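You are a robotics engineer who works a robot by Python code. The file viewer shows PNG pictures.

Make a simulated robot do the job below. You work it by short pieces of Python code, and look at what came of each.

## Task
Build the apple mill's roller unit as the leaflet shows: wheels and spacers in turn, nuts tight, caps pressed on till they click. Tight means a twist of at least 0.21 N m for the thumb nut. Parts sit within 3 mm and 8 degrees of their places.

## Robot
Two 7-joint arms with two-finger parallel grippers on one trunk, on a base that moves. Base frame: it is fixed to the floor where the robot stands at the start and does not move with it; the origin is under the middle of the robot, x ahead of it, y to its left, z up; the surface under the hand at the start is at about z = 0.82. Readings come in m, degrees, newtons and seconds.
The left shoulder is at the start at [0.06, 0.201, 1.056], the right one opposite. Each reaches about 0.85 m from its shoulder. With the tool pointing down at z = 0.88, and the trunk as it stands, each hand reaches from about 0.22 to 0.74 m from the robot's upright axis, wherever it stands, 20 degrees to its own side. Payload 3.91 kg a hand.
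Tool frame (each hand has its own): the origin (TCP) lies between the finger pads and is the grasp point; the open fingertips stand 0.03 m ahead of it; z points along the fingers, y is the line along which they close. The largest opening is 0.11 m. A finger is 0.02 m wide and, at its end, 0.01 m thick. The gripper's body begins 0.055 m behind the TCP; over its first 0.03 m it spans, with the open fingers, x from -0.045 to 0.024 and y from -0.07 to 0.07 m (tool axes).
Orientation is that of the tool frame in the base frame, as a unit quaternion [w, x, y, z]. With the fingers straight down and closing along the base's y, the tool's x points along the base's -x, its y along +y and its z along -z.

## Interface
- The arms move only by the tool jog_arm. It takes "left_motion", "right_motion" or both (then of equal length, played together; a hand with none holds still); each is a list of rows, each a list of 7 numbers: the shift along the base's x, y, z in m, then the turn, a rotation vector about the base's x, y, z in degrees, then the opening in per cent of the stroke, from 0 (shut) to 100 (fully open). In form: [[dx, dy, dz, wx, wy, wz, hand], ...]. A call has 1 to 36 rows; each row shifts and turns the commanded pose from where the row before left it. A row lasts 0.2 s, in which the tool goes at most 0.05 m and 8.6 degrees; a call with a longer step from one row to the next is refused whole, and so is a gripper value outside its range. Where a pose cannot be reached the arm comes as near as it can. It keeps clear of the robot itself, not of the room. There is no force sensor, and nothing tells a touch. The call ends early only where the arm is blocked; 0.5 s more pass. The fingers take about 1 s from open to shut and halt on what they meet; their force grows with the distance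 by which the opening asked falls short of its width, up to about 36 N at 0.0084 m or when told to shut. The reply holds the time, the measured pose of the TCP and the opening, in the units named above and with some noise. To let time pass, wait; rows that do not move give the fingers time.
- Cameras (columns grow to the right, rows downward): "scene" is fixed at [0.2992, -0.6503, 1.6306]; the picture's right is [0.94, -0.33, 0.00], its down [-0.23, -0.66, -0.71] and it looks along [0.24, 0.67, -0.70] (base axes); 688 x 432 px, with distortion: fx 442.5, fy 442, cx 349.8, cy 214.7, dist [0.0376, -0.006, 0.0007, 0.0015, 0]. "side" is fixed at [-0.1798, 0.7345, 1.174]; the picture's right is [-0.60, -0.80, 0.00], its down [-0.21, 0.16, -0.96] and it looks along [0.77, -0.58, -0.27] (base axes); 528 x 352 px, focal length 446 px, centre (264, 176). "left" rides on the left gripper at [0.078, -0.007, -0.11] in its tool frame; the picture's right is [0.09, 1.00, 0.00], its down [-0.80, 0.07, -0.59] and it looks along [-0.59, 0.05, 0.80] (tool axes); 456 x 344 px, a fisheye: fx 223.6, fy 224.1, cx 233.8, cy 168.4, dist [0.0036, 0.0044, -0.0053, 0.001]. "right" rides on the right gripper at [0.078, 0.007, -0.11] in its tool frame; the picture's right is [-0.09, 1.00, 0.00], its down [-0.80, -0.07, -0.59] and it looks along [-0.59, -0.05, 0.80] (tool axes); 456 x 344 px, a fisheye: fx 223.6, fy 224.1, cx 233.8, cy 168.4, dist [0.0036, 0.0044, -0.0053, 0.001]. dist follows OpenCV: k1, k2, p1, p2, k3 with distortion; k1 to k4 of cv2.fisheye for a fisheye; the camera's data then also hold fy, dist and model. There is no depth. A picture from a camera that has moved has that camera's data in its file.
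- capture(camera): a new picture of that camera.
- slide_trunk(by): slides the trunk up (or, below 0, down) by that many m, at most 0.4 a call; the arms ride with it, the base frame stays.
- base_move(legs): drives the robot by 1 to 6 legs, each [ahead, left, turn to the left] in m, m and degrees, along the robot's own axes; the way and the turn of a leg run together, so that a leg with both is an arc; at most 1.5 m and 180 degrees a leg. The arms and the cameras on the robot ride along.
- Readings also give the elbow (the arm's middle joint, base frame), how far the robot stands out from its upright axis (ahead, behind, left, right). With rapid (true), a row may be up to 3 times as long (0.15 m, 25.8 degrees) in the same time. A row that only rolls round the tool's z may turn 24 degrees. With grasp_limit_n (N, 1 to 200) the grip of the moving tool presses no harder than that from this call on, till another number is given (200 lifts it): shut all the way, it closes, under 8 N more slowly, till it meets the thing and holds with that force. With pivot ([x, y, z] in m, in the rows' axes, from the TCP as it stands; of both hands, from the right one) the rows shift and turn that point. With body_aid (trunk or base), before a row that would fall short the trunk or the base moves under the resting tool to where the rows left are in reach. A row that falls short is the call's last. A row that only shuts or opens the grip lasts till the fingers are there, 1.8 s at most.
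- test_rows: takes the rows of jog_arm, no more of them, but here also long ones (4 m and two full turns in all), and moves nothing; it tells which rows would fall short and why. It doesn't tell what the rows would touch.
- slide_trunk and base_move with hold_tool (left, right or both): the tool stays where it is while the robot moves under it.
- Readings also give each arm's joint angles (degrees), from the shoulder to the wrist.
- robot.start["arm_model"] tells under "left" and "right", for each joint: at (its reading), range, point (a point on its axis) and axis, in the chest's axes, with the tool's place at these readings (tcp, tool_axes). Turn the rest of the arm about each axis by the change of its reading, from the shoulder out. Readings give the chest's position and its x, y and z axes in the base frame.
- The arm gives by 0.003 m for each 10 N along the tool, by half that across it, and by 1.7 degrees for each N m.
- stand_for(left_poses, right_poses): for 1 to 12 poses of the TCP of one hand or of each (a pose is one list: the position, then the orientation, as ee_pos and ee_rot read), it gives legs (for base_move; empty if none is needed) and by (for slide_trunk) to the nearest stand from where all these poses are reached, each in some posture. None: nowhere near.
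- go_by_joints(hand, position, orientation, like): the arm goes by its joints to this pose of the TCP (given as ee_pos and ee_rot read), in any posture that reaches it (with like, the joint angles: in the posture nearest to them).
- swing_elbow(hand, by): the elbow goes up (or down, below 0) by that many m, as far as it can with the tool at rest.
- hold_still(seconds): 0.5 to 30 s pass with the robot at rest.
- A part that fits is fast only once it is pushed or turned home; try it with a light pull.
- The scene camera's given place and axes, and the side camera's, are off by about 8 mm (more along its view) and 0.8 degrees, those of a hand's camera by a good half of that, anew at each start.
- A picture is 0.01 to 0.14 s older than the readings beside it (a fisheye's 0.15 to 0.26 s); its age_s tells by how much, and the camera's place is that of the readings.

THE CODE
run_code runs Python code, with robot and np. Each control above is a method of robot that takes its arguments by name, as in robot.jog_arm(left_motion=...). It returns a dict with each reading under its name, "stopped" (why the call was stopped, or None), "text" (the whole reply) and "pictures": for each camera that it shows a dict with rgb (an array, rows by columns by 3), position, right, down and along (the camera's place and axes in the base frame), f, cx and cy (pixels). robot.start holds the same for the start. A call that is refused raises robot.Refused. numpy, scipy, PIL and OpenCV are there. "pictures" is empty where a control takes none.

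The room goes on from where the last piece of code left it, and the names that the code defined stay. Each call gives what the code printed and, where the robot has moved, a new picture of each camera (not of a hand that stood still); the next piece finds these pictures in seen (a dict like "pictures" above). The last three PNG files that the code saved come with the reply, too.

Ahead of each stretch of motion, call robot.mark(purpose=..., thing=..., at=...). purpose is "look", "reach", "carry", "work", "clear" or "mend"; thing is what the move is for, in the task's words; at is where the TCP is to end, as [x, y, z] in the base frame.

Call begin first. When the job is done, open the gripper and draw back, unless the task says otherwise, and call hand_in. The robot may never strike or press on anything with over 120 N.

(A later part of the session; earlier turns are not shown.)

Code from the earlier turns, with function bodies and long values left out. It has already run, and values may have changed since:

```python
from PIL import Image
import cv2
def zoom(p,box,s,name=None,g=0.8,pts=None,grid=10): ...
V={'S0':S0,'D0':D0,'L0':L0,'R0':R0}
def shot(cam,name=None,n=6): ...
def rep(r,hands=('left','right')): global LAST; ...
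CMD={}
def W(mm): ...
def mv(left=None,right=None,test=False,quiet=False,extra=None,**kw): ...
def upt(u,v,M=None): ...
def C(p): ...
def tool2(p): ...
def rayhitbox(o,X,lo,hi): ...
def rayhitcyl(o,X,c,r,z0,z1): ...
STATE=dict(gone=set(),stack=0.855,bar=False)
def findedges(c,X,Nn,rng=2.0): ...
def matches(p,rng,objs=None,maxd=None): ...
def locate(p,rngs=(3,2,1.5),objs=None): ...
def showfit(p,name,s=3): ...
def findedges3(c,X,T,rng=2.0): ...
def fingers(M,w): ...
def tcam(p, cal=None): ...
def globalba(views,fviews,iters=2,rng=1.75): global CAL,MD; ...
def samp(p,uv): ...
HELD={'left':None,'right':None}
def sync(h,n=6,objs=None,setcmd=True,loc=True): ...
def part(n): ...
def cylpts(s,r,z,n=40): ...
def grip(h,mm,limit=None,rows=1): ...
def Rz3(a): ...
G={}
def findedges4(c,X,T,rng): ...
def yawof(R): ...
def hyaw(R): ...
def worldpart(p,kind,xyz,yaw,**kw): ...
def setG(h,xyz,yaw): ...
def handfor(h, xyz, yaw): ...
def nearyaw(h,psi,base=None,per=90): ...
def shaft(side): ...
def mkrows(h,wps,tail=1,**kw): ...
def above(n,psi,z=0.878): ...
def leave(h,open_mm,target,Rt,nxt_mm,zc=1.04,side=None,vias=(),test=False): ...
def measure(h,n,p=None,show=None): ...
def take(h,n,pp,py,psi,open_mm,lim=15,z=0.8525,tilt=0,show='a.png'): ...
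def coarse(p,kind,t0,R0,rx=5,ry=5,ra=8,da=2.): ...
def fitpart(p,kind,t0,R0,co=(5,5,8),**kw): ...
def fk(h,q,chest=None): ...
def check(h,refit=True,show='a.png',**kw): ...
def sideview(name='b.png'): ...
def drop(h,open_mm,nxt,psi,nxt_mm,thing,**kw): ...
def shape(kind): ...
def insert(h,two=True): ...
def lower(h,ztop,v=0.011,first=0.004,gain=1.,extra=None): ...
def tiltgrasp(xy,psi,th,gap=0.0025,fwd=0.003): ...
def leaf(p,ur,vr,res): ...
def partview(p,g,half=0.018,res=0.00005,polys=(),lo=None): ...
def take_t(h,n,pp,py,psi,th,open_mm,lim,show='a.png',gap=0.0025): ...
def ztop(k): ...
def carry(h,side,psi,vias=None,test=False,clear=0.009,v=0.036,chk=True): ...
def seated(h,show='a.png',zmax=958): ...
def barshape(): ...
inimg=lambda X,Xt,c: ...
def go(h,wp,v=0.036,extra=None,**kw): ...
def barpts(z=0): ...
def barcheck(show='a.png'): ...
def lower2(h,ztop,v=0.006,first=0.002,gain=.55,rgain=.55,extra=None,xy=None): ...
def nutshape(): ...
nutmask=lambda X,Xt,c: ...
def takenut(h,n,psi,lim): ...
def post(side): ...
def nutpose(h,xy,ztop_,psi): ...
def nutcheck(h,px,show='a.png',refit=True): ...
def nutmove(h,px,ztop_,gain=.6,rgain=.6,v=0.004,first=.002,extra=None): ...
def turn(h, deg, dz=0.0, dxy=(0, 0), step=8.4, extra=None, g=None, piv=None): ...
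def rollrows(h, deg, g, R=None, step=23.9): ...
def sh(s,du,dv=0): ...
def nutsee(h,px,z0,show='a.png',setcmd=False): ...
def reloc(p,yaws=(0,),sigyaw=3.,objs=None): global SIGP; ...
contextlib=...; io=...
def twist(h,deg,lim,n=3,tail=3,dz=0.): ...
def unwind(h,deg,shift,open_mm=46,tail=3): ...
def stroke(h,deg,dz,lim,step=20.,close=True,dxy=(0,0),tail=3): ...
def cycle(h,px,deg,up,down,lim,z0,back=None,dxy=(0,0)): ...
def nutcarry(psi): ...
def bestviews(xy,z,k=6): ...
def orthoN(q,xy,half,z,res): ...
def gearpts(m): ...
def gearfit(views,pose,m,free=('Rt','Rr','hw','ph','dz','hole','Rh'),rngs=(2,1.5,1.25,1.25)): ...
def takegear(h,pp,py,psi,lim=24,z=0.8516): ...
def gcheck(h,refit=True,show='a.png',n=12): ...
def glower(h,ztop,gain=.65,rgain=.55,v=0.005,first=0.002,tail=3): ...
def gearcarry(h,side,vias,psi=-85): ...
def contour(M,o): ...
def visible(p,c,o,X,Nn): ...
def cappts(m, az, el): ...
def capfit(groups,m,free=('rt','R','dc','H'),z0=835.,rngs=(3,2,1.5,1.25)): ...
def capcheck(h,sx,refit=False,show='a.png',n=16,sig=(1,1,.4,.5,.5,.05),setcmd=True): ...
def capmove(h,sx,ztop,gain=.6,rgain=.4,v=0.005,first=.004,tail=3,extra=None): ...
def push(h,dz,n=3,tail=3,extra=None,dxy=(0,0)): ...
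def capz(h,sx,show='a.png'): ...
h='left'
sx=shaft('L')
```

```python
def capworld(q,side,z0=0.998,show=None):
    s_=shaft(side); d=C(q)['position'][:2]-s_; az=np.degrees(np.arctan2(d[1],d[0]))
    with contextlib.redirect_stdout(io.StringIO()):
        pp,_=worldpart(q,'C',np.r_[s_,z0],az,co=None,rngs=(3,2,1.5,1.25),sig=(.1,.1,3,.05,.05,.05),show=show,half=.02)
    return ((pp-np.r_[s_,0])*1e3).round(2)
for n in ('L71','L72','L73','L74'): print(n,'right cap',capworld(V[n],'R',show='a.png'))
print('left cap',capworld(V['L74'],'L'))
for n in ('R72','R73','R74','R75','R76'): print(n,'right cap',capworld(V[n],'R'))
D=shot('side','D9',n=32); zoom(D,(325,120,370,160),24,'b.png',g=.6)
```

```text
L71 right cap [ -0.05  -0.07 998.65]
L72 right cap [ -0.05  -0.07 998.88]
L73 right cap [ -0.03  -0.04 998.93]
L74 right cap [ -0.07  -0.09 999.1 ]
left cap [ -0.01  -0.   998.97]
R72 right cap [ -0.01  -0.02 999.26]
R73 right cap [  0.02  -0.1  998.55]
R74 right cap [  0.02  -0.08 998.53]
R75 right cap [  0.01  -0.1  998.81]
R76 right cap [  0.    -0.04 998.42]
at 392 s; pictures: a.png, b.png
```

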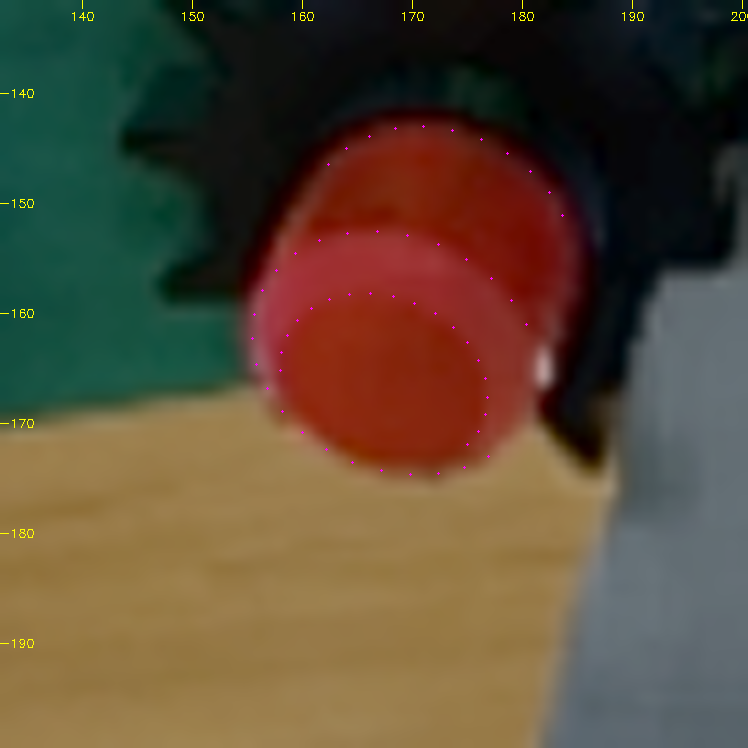

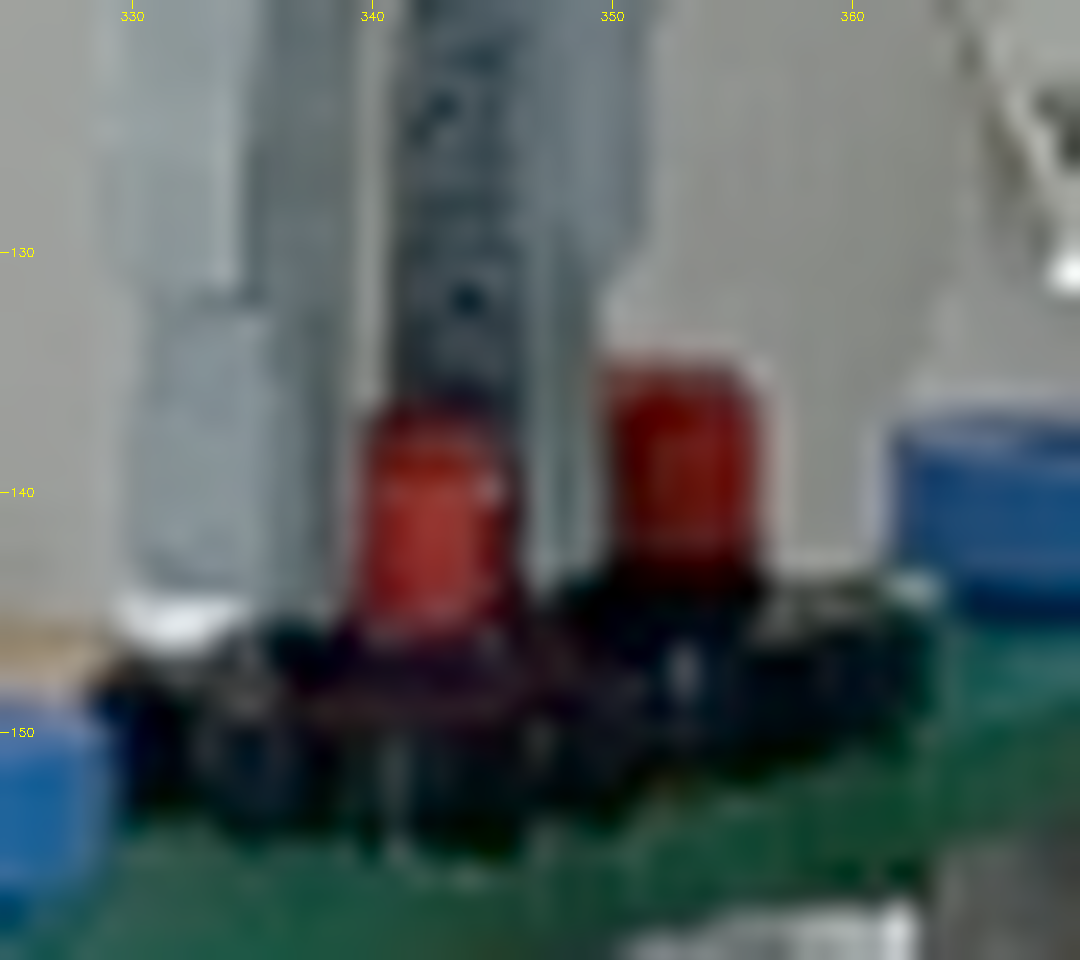

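```python
robot.mark(purpose='work',thing='cap on the left shaft (light pull to check it)',at=[float(sx[0]),float(sx[1]),1.022])
r=push(h,0.0095,n=2,tail=2)
r=robot.jog_arm(left_motion=[[0]*7]*3,grasp_limit_n=3); rep(r,(h,))
q0=sync(h,n=12,setcmd=False); print('before',capworld(q0,'L'),tool2(q0)[0]*1e3)
r=push(h,0.007,n=4,tail=3)
q1=sync(h,n=12,setcmd=False); print('after',capworld(q1,'L',show='a.png'),capworld(q1,'R'),tool2(q1)[0]*1e3)
D2=shot('side','D10',n=32); Image.fromarray(np.hstack([zoom(q,(325,120,370,160),15,g=.6) for q in (D,D2)])).save('b.png')
```

```text
t 392.5 stopped None
  left [0.4805, 0.0289, 1.0159] [-0.002, 0.044, 0.999, 0.001] w 0.0188 j [0.7, 37.1, 46.6, 100.6, -42.3, 74.0, 57.7]
t 393.2 stopped None
  left [0.4805, 0.0289, 1.0159] [-0.002, 0.044, 0.999, 0.0] w 0.0192 j [0.8, 37.1, 46.6, 100.7, -42.3, 73.8, 57.7]
L75 fit (122, 0.13) dp [ 0.23 -1.47 -1.44  0.12 -0.08 -0.06] true-cmd [-0.7  -0.21  0.41] [-0.17 -0.06 -0.03] read-true [-0.9  0.5  0.7]
before [ -0.01   0.   999.03] [ 481.4019   28.4384 1015.1527]
t 394.7 stopped None
  left [0.481, 0.0275, 1.0201] [-0.004, 0.045, 0.999, -0.001] w 0.0197 j [0.8, 36.8, 46.8, 100.2, -41.8, 74.4, 57.3]
L76 fit (122, 0.14) dp [-0.9  -0.47 -0.77  0.14 -0.08  0.05] true-cmd [-0.69 -0.16 -2.51] [-0.27  0.08 -0.08] read-true [-0.4 -1.   0.9]
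after [ -0.02   0.01 998.81] [ -0.04  -0.06 999.  ] [ 481.4157   28.4847 1019.2372]
at 395 s; pictures: scene, left, side, a.png, b.png
```

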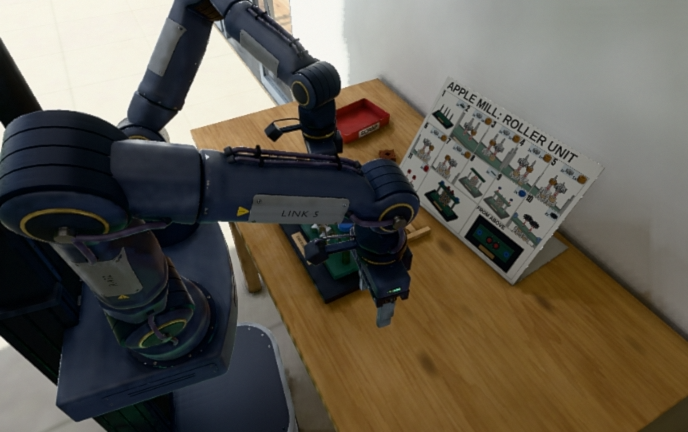

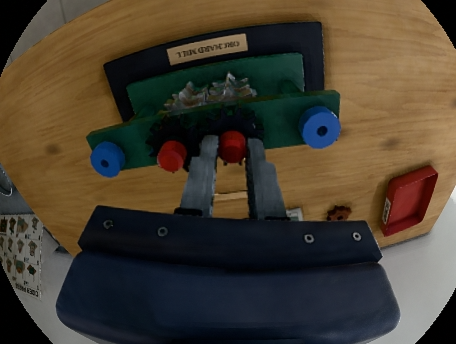

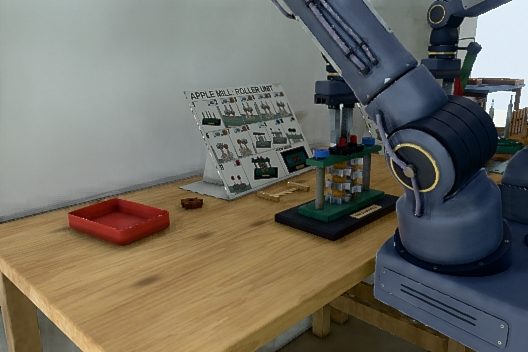

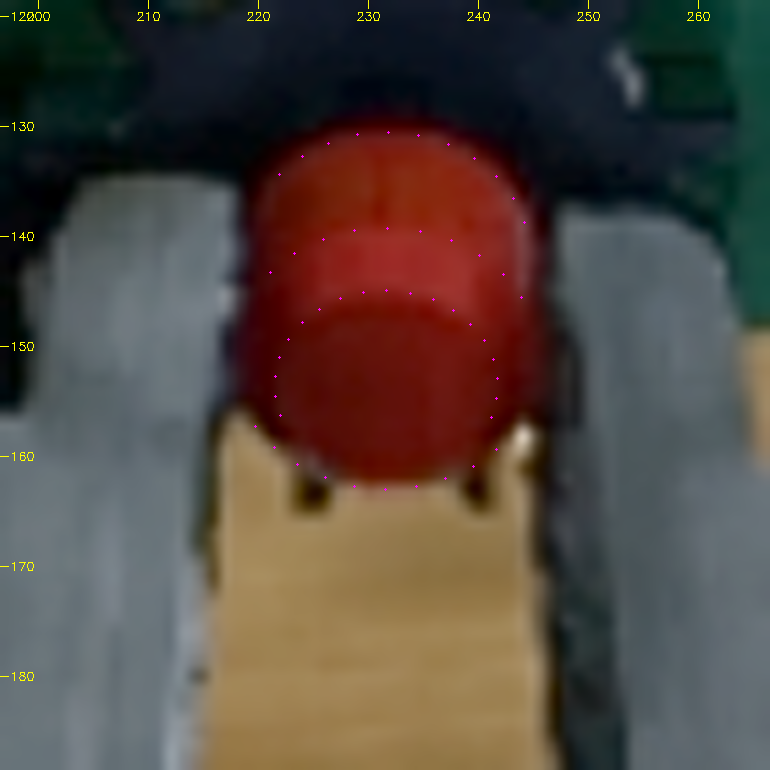

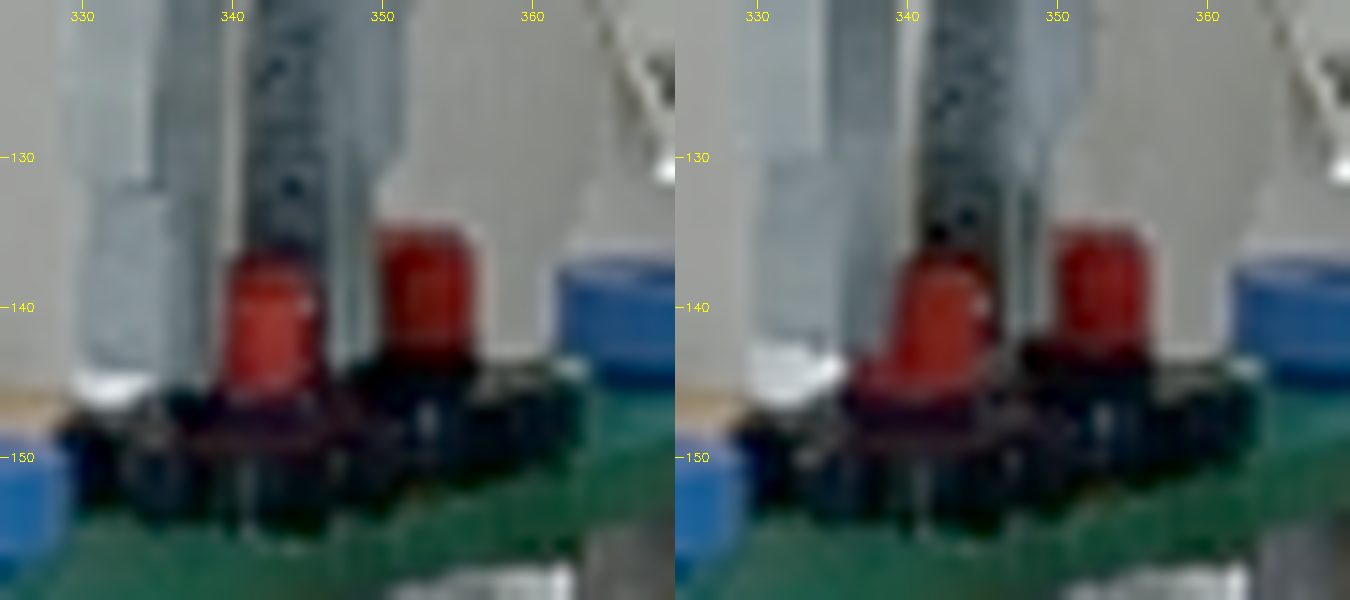

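```python
robot.mark(purpose='clear',thing='cap on the left shaft',at=[0.45,0.31,1.06])
r=robot.jog_arm(left_motion=[[0,0,0,0,0,0,W(30)]],grasp_limit_n=24); CMD['left'][2]=W(30); HELD['left']=None
p0=CMD['left'][0]
lw=[(np.r_[p0[:2],1.045],None,None),(np.r_[p0[:2]+[-0.003,0.03],1.062],None,None),(np.r_[0.45,0.31,1.06],None,W(60))]
r=mv(left=lw,v=0.032,tail=3)
STATE['gone']|={'stL'}
pl=shot('left','Lf',n=16); prr=shot('right','Rf',n=16); D=shot('side','Df',n=32); S=shot('scene','Sf',n=16)
zoom(D,(270,115,410,250),8,'a.png',g=.7)
Image.fromarray(np.hstack([zoom(pl,(0,20,160,210),5,g=.65),zoom(prr,(310,20,456,210),5,g=.65)])).save('b.png')
s0=V['D1'] if 'D1' in V else V['D0']
Image.fromarray(np.vstack([cv2.resize(q['rgb'][60:330,40:430],None,fx=2.5,fy=2.5,interpolation=cv2.INTER_CUBIC) for q in (V['D0'],D)])).save('c.png')
```

```text
t 399.5 stopped None
  left [0.4485, 0.3097, 1.0596] [0.0, 0.044, 0.999, 0.001] w 0.0596 j [45.4, 3.2, 41.3, 107.0, -23.5, 70.6, -1.5]
at 400 s; pictures: scene, left, side, a.png, b.png, c.png
```

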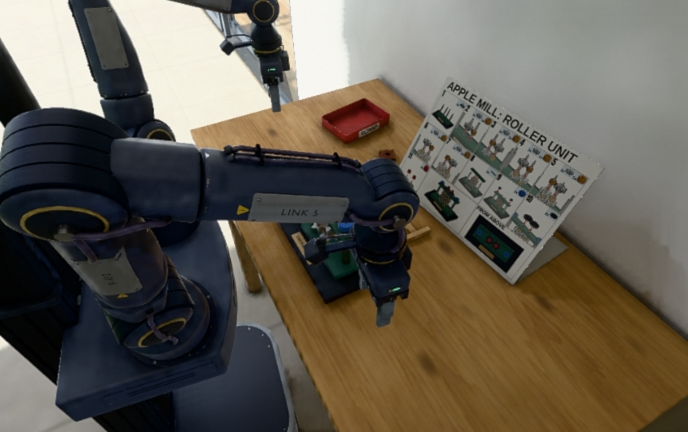

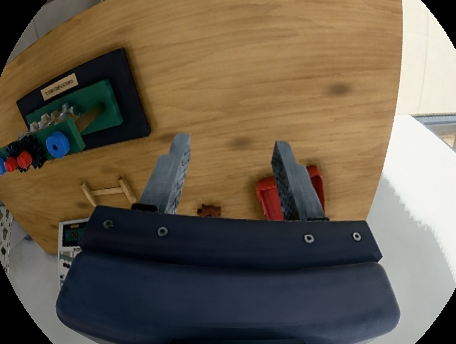

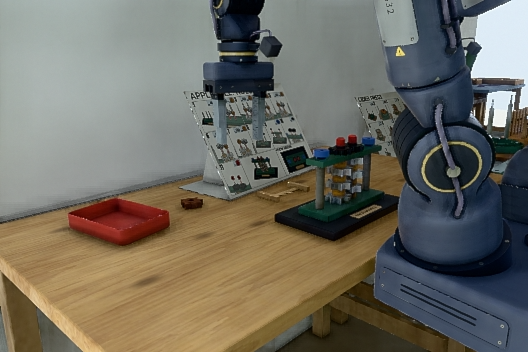

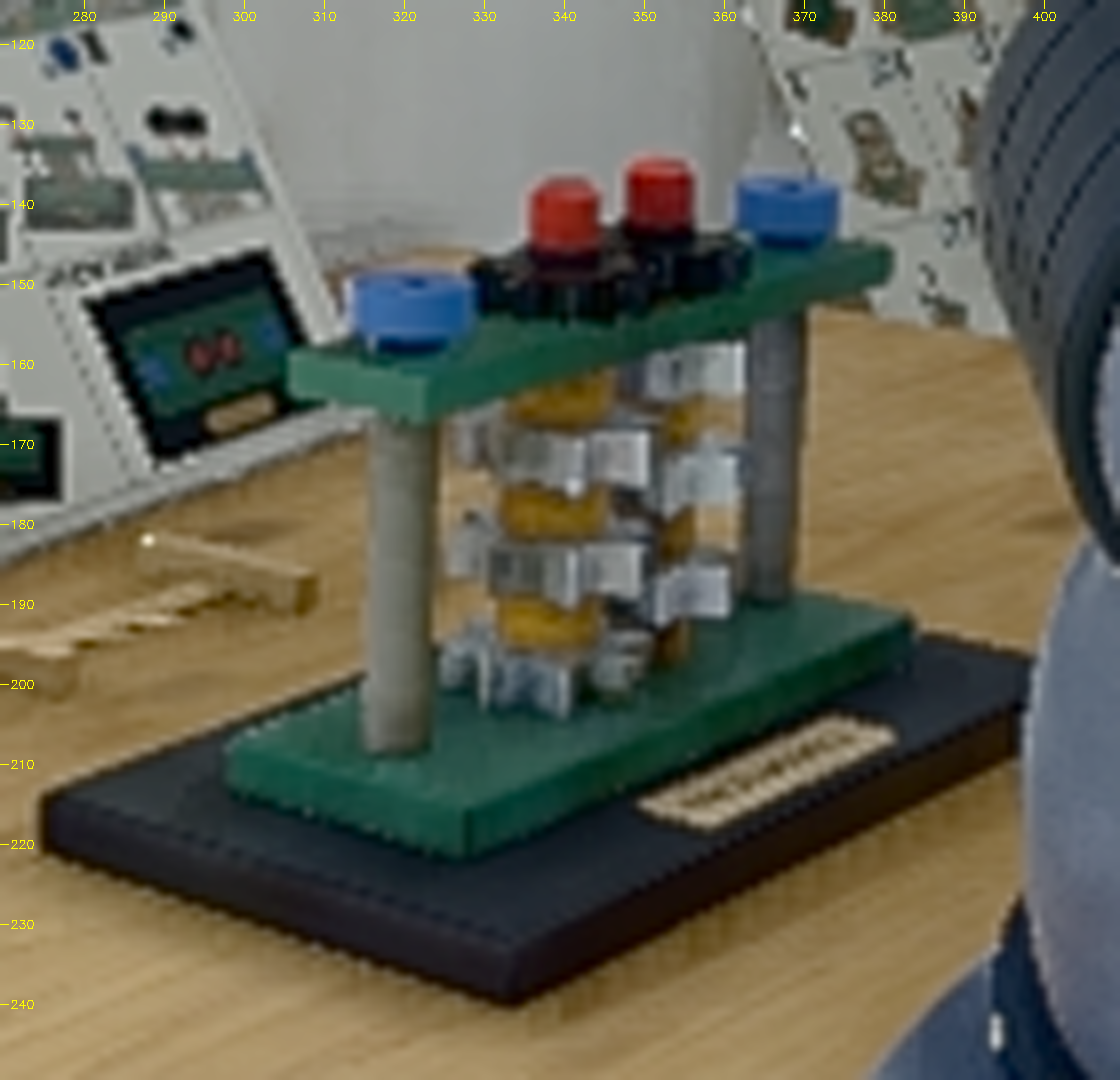

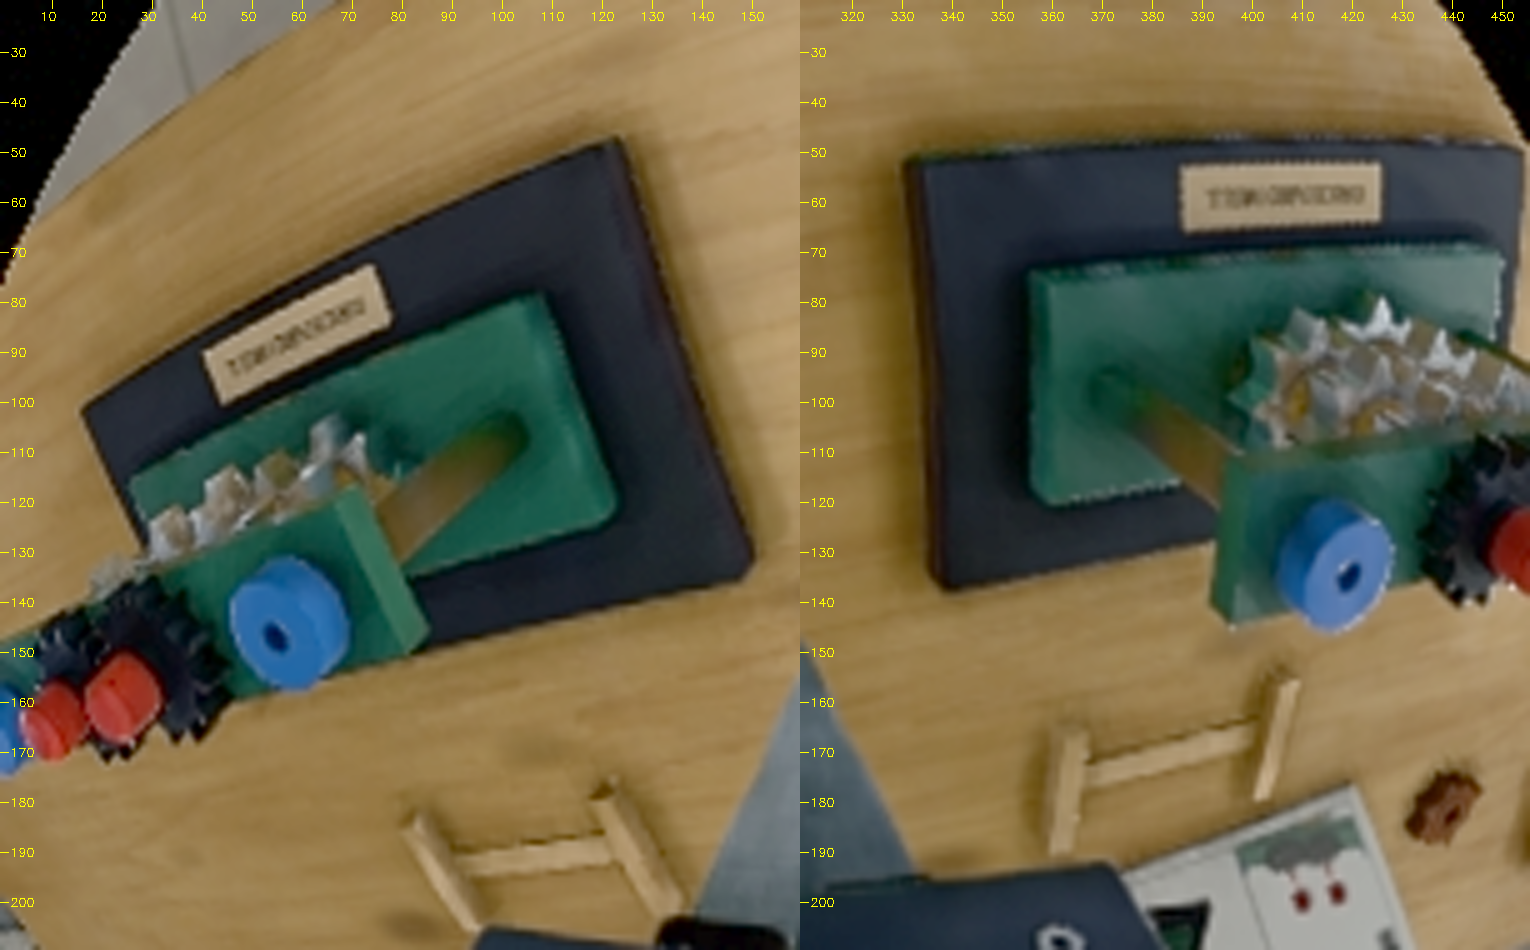

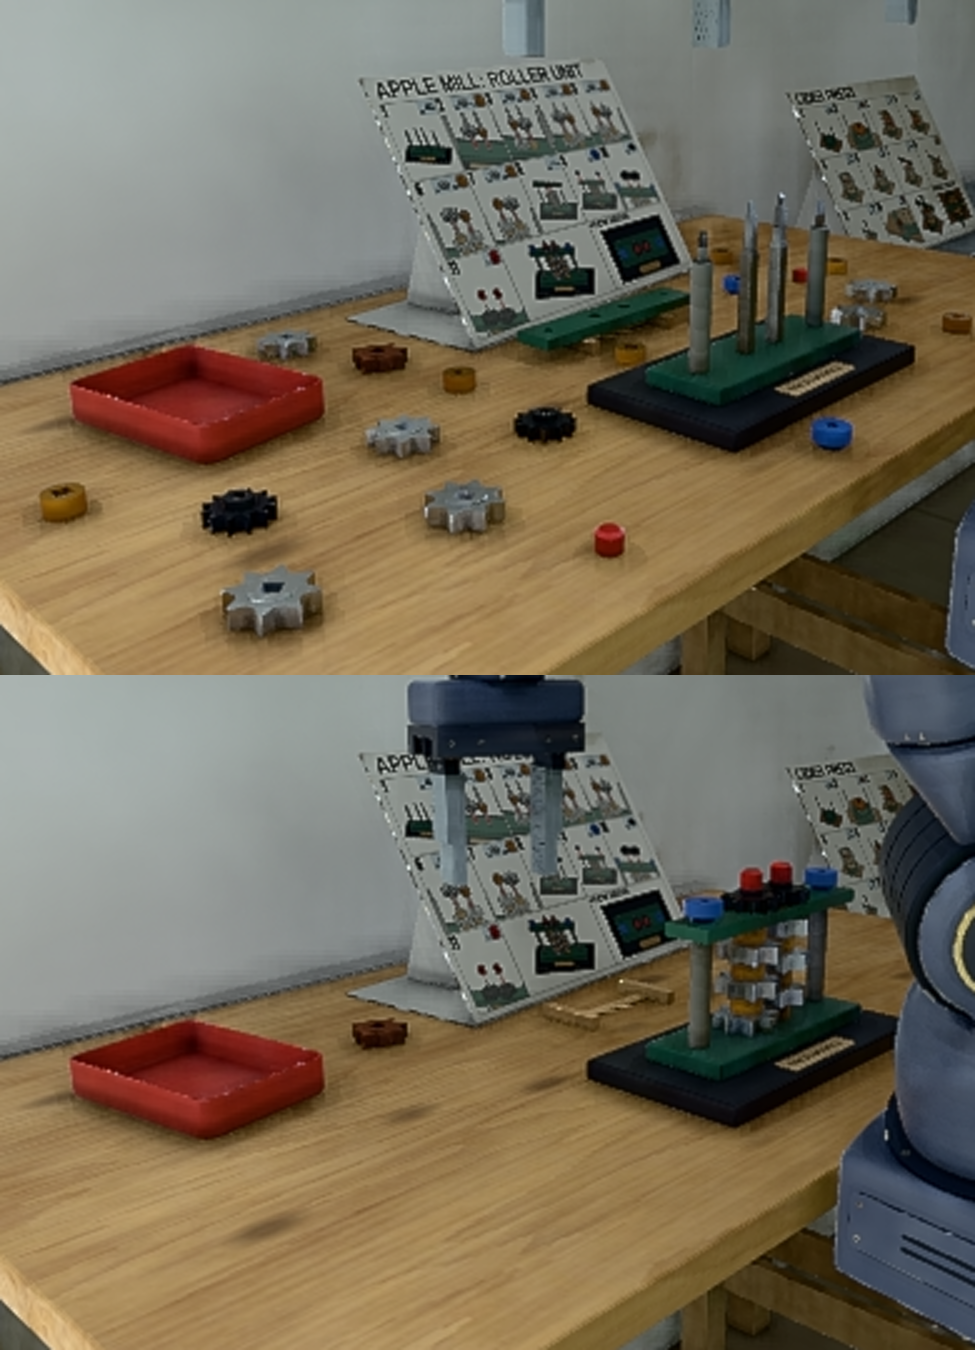

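Request:
hand_in()

```text
Handed in.
```

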